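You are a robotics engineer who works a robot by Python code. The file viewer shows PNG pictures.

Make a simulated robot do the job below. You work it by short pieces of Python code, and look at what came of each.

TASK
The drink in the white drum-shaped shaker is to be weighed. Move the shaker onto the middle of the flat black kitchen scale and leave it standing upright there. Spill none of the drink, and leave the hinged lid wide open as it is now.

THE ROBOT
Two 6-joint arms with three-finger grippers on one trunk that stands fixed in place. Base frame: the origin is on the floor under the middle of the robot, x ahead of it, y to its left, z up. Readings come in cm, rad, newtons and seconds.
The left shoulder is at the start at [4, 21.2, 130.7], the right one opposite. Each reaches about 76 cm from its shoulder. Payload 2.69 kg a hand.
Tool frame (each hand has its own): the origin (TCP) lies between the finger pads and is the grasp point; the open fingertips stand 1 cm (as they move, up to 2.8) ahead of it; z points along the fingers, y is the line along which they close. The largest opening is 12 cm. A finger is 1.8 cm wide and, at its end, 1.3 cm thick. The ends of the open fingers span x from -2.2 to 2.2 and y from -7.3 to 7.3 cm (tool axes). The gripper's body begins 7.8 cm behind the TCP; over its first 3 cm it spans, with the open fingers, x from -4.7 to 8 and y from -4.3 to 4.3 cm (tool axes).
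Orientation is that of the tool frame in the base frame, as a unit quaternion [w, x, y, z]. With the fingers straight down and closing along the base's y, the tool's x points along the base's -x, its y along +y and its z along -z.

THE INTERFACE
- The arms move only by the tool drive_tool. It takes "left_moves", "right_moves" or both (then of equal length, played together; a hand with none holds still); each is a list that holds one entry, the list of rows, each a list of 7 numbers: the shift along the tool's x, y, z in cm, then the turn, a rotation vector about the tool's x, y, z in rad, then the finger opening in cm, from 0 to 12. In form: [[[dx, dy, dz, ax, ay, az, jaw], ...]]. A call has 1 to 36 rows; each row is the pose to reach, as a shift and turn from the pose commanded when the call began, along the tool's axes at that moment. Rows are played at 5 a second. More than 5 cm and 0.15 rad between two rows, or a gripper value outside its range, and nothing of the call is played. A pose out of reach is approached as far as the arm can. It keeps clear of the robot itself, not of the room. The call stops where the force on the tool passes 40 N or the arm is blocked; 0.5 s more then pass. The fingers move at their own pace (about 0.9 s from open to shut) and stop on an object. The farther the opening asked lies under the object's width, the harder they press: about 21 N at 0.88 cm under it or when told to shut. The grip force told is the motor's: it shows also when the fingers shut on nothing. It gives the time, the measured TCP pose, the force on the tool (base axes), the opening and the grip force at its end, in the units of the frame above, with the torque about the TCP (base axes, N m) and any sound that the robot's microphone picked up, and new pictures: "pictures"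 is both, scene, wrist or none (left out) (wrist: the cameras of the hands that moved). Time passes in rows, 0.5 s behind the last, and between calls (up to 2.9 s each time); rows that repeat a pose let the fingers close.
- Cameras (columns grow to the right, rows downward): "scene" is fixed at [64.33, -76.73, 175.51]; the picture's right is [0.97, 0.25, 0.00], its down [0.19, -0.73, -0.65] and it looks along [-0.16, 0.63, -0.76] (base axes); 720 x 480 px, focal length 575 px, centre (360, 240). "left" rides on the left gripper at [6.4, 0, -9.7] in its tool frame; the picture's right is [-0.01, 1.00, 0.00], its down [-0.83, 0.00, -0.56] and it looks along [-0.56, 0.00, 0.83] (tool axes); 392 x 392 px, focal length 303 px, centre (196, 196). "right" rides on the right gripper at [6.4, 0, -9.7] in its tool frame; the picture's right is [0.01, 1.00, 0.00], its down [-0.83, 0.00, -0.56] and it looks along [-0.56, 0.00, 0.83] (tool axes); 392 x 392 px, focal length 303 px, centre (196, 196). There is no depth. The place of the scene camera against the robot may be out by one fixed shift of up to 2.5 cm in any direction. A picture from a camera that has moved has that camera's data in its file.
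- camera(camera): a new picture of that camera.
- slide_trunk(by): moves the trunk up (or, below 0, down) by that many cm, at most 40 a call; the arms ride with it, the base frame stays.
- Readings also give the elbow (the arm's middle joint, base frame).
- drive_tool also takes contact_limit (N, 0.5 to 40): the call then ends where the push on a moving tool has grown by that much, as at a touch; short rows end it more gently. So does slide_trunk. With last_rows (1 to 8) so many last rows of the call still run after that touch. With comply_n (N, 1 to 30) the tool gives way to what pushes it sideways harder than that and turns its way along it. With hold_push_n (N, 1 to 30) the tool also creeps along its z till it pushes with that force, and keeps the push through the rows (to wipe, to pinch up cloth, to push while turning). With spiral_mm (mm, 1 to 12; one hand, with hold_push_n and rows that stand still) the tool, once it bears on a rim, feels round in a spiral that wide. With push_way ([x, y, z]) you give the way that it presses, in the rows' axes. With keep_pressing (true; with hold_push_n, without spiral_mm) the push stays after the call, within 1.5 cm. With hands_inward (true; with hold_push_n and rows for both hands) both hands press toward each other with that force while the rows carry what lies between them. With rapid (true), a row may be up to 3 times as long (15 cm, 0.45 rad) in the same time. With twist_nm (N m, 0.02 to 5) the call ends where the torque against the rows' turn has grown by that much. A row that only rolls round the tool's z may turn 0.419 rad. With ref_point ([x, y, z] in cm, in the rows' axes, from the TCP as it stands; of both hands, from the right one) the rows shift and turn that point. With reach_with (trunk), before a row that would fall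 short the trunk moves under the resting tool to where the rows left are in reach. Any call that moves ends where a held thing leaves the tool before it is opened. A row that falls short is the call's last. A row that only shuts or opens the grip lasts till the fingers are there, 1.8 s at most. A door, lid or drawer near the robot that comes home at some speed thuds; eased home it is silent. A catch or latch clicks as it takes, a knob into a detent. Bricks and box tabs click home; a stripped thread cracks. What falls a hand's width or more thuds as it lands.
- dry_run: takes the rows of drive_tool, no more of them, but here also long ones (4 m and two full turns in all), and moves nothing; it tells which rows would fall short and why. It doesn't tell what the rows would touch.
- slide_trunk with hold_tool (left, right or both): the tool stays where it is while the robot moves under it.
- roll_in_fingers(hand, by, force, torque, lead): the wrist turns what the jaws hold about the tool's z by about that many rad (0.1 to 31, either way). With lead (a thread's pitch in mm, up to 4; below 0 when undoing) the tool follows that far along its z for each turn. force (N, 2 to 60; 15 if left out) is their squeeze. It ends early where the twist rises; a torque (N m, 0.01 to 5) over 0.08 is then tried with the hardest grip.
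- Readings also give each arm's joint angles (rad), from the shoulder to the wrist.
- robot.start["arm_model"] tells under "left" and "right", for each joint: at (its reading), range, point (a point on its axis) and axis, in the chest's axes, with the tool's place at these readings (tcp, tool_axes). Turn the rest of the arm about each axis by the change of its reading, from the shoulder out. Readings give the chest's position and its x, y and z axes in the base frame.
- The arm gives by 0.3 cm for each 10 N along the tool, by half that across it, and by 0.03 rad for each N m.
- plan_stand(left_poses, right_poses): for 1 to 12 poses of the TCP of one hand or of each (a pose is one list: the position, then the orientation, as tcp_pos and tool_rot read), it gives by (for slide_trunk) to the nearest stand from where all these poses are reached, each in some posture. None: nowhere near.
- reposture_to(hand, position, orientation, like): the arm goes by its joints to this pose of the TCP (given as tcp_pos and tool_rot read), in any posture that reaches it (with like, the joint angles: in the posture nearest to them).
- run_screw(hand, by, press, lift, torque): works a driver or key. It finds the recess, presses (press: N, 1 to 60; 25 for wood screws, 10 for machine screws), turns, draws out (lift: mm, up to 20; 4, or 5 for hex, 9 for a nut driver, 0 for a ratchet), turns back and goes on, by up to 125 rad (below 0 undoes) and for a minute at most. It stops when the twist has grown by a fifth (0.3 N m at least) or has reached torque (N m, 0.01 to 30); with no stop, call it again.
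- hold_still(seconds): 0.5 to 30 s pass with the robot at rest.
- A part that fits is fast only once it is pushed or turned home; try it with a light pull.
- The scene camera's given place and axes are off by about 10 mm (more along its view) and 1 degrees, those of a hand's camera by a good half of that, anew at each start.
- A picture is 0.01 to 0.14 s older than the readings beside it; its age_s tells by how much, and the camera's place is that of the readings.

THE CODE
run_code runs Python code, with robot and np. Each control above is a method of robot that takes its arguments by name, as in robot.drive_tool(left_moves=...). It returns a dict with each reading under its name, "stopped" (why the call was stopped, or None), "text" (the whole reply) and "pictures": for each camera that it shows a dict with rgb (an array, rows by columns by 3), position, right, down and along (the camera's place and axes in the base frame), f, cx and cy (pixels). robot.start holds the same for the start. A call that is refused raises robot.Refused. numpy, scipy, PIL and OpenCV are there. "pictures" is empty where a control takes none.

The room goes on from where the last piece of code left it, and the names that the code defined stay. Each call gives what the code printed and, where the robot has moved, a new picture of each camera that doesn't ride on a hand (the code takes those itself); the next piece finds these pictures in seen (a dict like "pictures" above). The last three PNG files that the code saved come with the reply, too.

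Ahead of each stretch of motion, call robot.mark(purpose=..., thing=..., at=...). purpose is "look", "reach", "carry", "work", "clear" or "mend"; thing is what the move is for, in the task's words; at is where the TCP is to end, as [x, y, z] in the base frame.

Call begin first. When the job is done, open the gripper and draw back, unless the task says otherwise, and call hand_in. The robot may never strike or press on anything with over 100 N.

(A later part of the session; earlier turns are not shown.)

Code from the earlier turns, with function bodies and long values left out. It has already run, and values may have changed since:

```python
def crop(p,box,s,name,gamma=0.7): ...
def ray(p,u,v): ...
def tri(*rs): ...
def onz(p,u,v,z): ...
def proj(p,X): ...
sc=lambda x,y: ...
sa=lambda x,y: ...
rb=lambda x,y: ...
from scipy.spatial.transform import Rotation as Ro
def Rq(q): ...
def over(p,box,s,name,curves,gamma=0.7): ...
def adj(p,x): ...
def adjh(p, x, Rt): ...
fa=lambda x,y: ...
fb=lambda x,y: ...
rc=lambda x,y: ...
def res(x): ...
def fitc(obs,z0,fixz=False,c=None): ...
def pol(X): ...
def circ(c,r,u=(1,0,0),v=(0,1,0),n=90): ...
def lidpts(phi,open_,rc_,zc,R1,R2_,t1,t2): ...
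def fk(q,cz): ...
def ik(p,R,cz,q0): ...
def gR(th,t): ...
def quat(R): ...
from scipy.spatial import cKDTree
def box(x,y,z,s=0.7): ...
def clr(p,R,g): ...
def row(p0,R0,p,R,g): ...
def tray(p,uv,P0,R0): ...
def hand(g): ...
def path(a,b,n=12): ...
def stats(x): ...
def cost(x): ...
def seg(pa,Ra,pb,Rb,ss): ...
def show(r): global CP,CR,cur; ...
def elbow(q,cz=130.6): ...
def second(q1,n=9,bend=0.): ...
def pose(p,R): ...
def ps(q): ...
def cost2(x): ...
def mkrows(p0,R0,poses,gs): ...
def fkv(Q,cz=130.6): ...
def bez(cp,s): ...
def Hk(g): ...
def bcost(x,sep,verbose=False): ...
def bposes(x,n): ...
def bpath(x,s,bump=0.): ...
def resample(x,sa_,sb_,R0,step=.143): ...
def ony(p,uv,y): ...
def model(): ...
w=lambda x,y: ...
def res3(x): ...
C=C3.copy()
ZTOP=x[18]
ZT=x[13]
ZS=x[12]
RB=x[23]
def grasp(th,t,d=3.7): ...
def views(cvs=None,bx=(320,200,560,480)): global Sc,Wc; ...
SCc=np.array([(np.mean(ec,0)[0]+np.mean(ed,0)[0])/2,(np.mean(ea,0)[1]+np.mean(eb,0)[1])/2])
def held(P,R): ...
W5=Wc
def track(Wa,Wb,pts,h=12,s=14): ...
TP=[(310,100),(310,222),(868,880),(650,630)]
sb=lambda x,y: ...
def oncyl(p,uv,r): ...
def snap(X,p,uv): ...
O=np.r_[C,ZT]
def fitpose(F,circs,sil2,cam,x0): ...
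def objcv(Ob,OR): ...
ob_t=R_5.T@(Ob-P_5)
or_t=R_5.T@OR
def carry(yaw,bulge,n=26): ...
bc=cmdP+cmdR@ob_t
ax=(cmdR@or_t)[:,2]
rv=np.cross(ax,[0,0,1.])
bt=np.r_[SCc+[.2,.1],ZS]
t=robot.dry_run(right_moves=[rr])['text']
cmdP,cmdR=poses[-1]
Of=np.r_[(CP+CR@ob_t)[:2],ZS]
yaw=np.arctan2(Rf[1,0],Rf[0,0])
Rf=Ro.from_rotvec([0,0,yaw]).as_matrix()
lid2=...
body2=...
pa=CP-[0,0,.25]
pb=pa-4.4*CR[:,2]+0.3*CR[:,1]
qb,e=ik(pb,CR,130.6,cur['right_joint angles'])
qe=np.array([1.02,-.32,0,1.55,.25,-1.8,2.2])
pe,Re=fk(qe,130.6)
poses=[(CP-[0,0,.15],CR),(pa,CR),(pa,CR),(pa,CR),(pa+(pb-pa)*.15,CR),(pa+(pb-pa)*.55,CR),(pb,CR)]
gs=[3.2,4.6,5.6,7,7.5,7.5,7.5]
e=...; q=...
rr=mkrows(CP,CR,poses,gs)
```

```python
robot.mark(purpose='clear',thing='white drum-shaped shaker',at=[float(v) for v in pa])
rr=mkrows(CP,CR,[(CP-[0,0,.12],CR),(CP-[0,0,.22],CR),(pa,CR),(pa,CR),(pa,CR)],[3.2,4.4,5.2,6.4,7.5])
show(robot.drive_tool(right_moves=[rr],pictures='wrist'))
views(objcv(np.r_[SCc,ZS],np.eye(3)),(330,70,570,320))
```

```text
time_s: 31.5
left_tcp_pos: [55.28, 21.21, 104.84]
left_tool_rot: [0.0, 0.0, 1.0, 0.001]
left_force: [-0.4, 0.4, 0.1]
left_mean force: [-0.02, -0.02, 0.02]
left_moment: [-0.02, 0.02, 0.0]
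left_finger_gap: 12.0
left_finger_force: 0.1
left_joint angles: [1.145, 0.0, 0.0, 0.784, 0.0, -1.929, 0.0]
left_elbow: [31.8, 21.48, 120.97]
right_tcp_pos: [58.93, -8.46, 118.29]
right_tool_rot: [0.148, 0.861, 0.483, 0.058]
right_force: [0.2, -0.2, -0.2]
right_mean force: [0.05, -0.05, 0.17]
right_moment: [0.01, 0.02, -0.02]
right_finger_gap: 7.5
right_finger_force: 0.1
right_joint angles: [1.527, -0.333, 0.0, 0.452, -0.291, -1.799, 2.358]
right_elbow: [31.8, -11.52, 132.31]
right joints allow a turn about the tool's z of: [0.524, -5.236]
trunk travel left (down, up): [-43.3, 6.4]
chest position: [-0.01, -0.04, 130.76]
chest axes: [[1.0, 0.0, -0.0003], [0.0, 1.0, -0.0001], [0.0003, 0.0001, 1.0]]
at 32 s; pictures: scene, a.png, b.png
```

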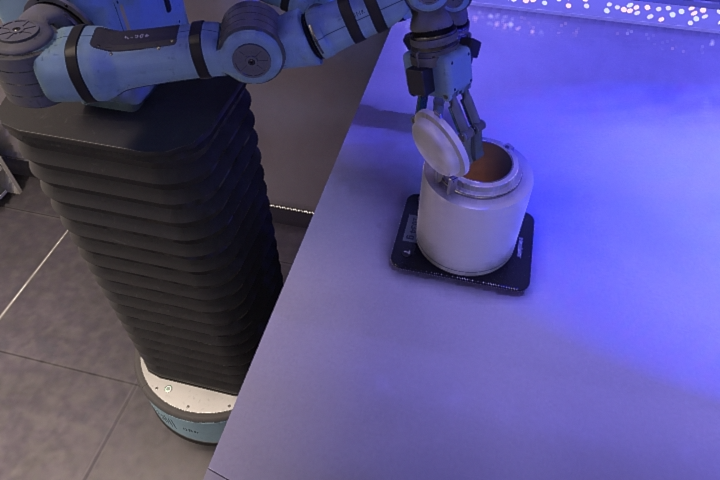

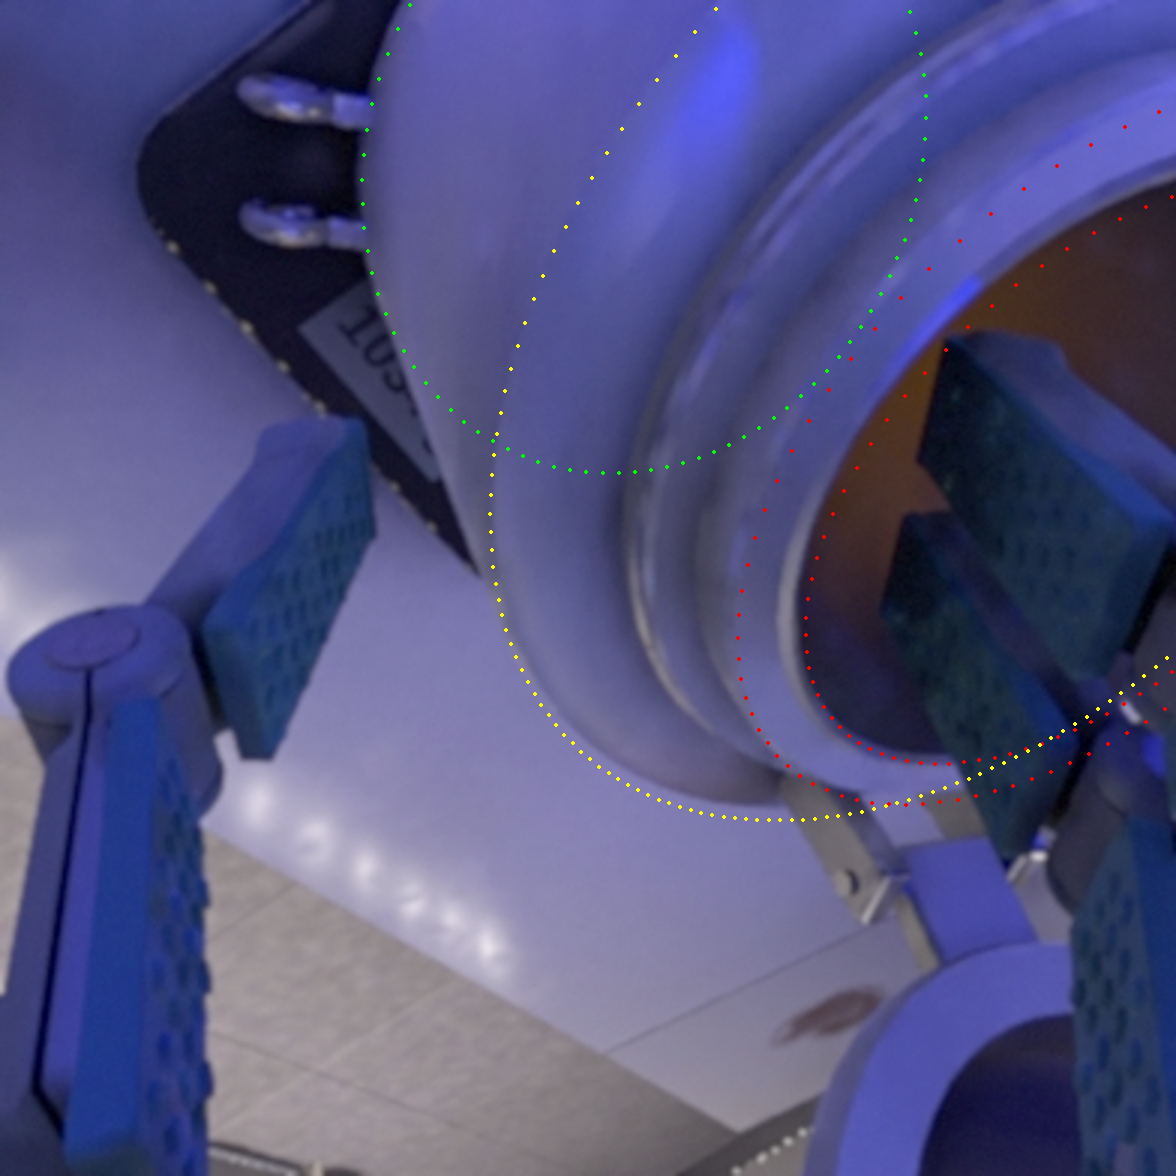

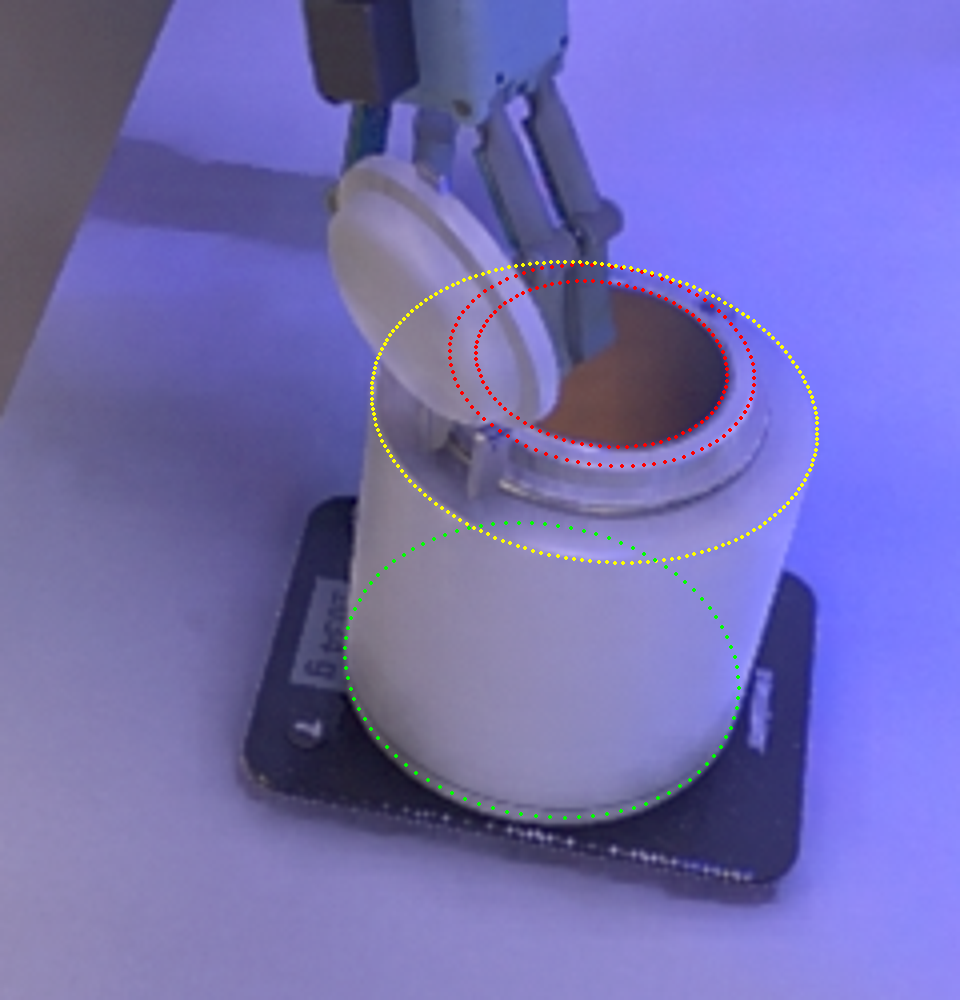

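```python
pb=CP-4.2*CR[:,2];qb,e=ik(pb,CR,130.6,cur['right_joint angles'])
qe=np.array([1.12,-.32,0,1.68,.22,-1.72,2.3])
poses=[(CP+(pb-CP)*s,CR) for s in(.2,.55,1)];gs=[7.5]*3
for s in[.07,.16,.27,.38,.5,.62,.74,.85,.94,1]:
    q=qb+(qe-qb)*s;q[0]+=.04*4*s*(1-s);poses.append(fk(q,130.6));gs.append(7.5+4.5*min(1,max(0,s-.35)*2))
cls=np.array([clr(p,R,g) for (p,R),g in zip(poses,gs)]);print(np.c_[np.array([p for p,R in poses]),cls])
ymax=max((p+hand(g)@R.T)[:,1].max() for (p,R),g in zip(poses,gs))
rr=mkrows(CP,CR,poses,gs);t=robot.dry_run(right_moves=[rr])['text'];print(t,ymax)
assert t.startswith('every') and cls[:,0].min()>2.5 and cls[:,1].min()>.8 and cls[-1,:2].min()>9 and ymax<12
robot.mark(purpose='clear',thing='white drum-shaped shaker',at=[float(v) for v in poses[-1][0]])
show(robot.drive_tool(right_moves=[rr],pictures='wrist'))
views(None,(330,70,570,320))
```

```text
[[ 58.73  -8.29 119.09   3.2    0.9  115.  ]
 [ 58.37  -8.   120.48   3.6    0.9  116.4 ]
 [ 57.91  -7.62 122.28   3.6    2.4  118.2 ]
 [ 58.81  -6.56 123.18   5.3    3.5  119.1 ]
 [ 59.76  -5.3  124.38   6.7    4.6  120.1 ]
 [ 60.62  -3.94 125.87   7.5    5.9  121.4 ]
 [ 61.12  -2.8  127.34   8.1    7.5  122.8 ]
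 [ 61.27  -1.81 128.88   8.7    9.5  124.2 ]
 [ 61.    -1.11 130.29   8.9   11.5  125.5 ]
 [ 60.31  -0.68 131.53   9.1   13.4  126.7 ]
 [ 59.31  -0.53 132.49   9.1   14.8  127.5 ]
 [ 58.24  -0.56 133.13   9.1   15.6  128.1 ]
 [ 57.4   -0.64 133.48   9.2   16.1  128.4 ]]
every row is in reach 4.614500614360383
time_s: 34.6
left_tcp_pos: [55.26, 21.2, 104.86]
left_tool_rot: [0.0, 0.0, 1.0, 0.001]
left_force: [-0.1, 0.2, -0.4]
left_moment: [0.03, -0.02, -0.03]
left_finger_gap: 12.0
left_finger_force: 0.1
left_joint angles: [1.147, 0.0, 0.0, 0.784, 0.0, -1.929, 0.0]
left_elbow: [32.02, 21.38, 121.05]
right_tcp_pos: [57.53, -0.69, 133.44]
right_tool_rot: [0.007, 0.691, 0.477, 0.544]
right_force: [-0.6, -0.3, 0.8]
right_moment: [0.02, 0.03, -0.03]
right_finger_gap: 12.0
right_finger_force: 0.0
right_joint angles: [1.114, -0.321, 0.0, 1.688, 0.216, -1.717, 2.3]
right_elbow: [30.28, -12.0, 121.14]
right joints allow a turn about the tool's z of: [0.698, -5.236]
trunk travel left (down, up): [-43.3, 6.4]
chest position: [-0.03, -0.05, 130.76]
chest axes: [[1.0, 0.0, -0.0002], [0.0, 1.0, 0.0], [0.0002, 0.0, 1.0]]
at 35 s; pictures: scene, a.png, b.png
```

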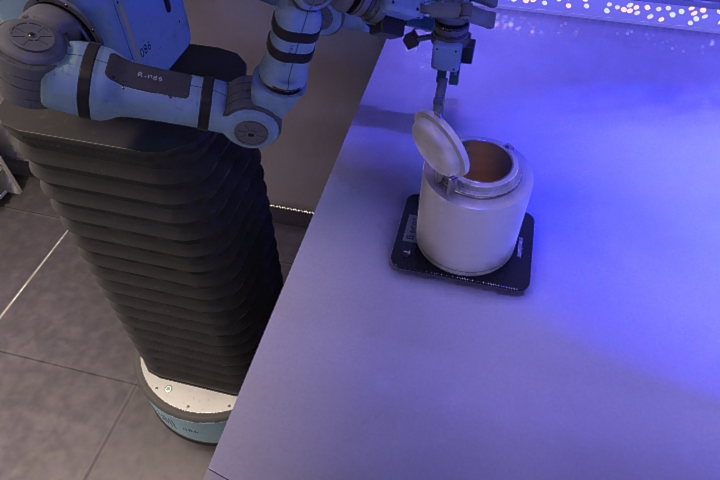

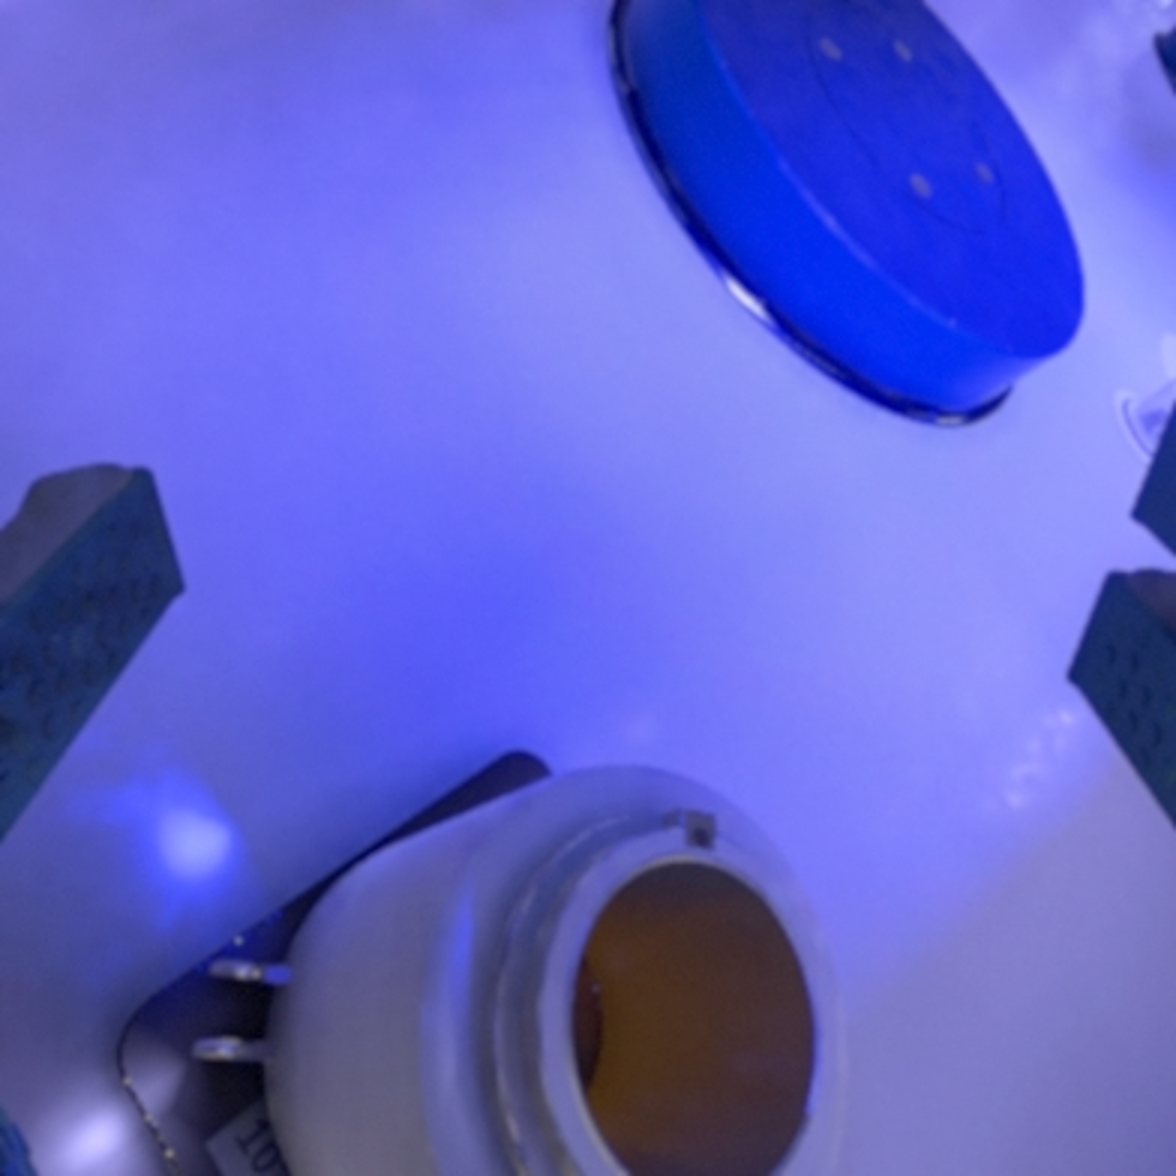

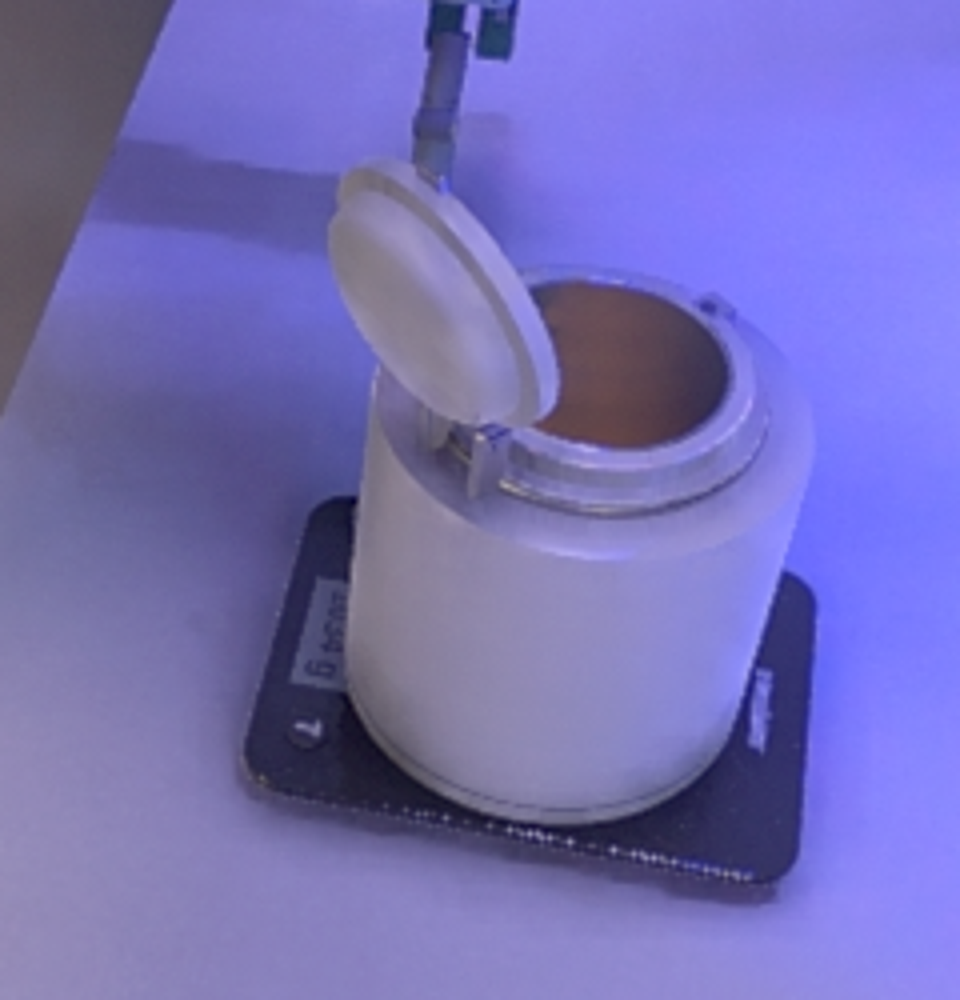

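```python
sd=lambda x,y:(330+x/4,70+y/4)
H=ZS+ZTOP-ZT-.1
print(fitc([(Sc,sd(*q)) for q in[(535,288),(590,281),(660,297),(712,335),(729,380),(705,425),(630,449),(570,441)]]+[(Wc,w(*q)) for q in[(573,1020),(595,925),(680,863),(770,915),(812,1030),(800,1140),(600,1140)]],H,True)[0][[0,1,3]],SCc)
Ls=[(l-O)@Rf.T+Of for l in lidpts(np.radians(219),np.radians(14),7.2,123.7,5.1,4.4,0.7,2.1)]
over(Sc,(380,90,560,310),5,'a.png',[(l,c) for l,c in zip(Ls[:2],['lime','cyan'])])
```

```text
[ 64.39 -12.03   4.42] [ 64.27 -12.05]
at 35 s; pictures: a.png
```

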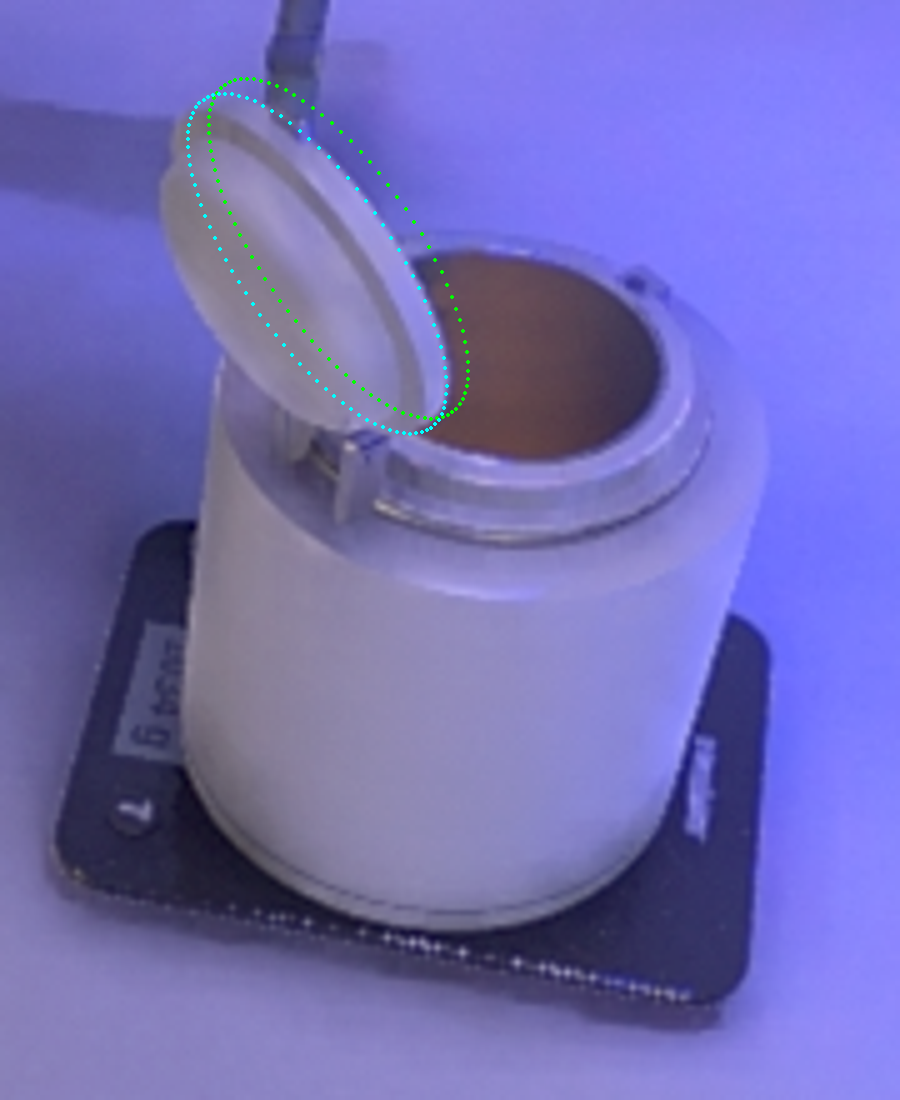

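Request:
hand_in()

```text
Handed in.
```

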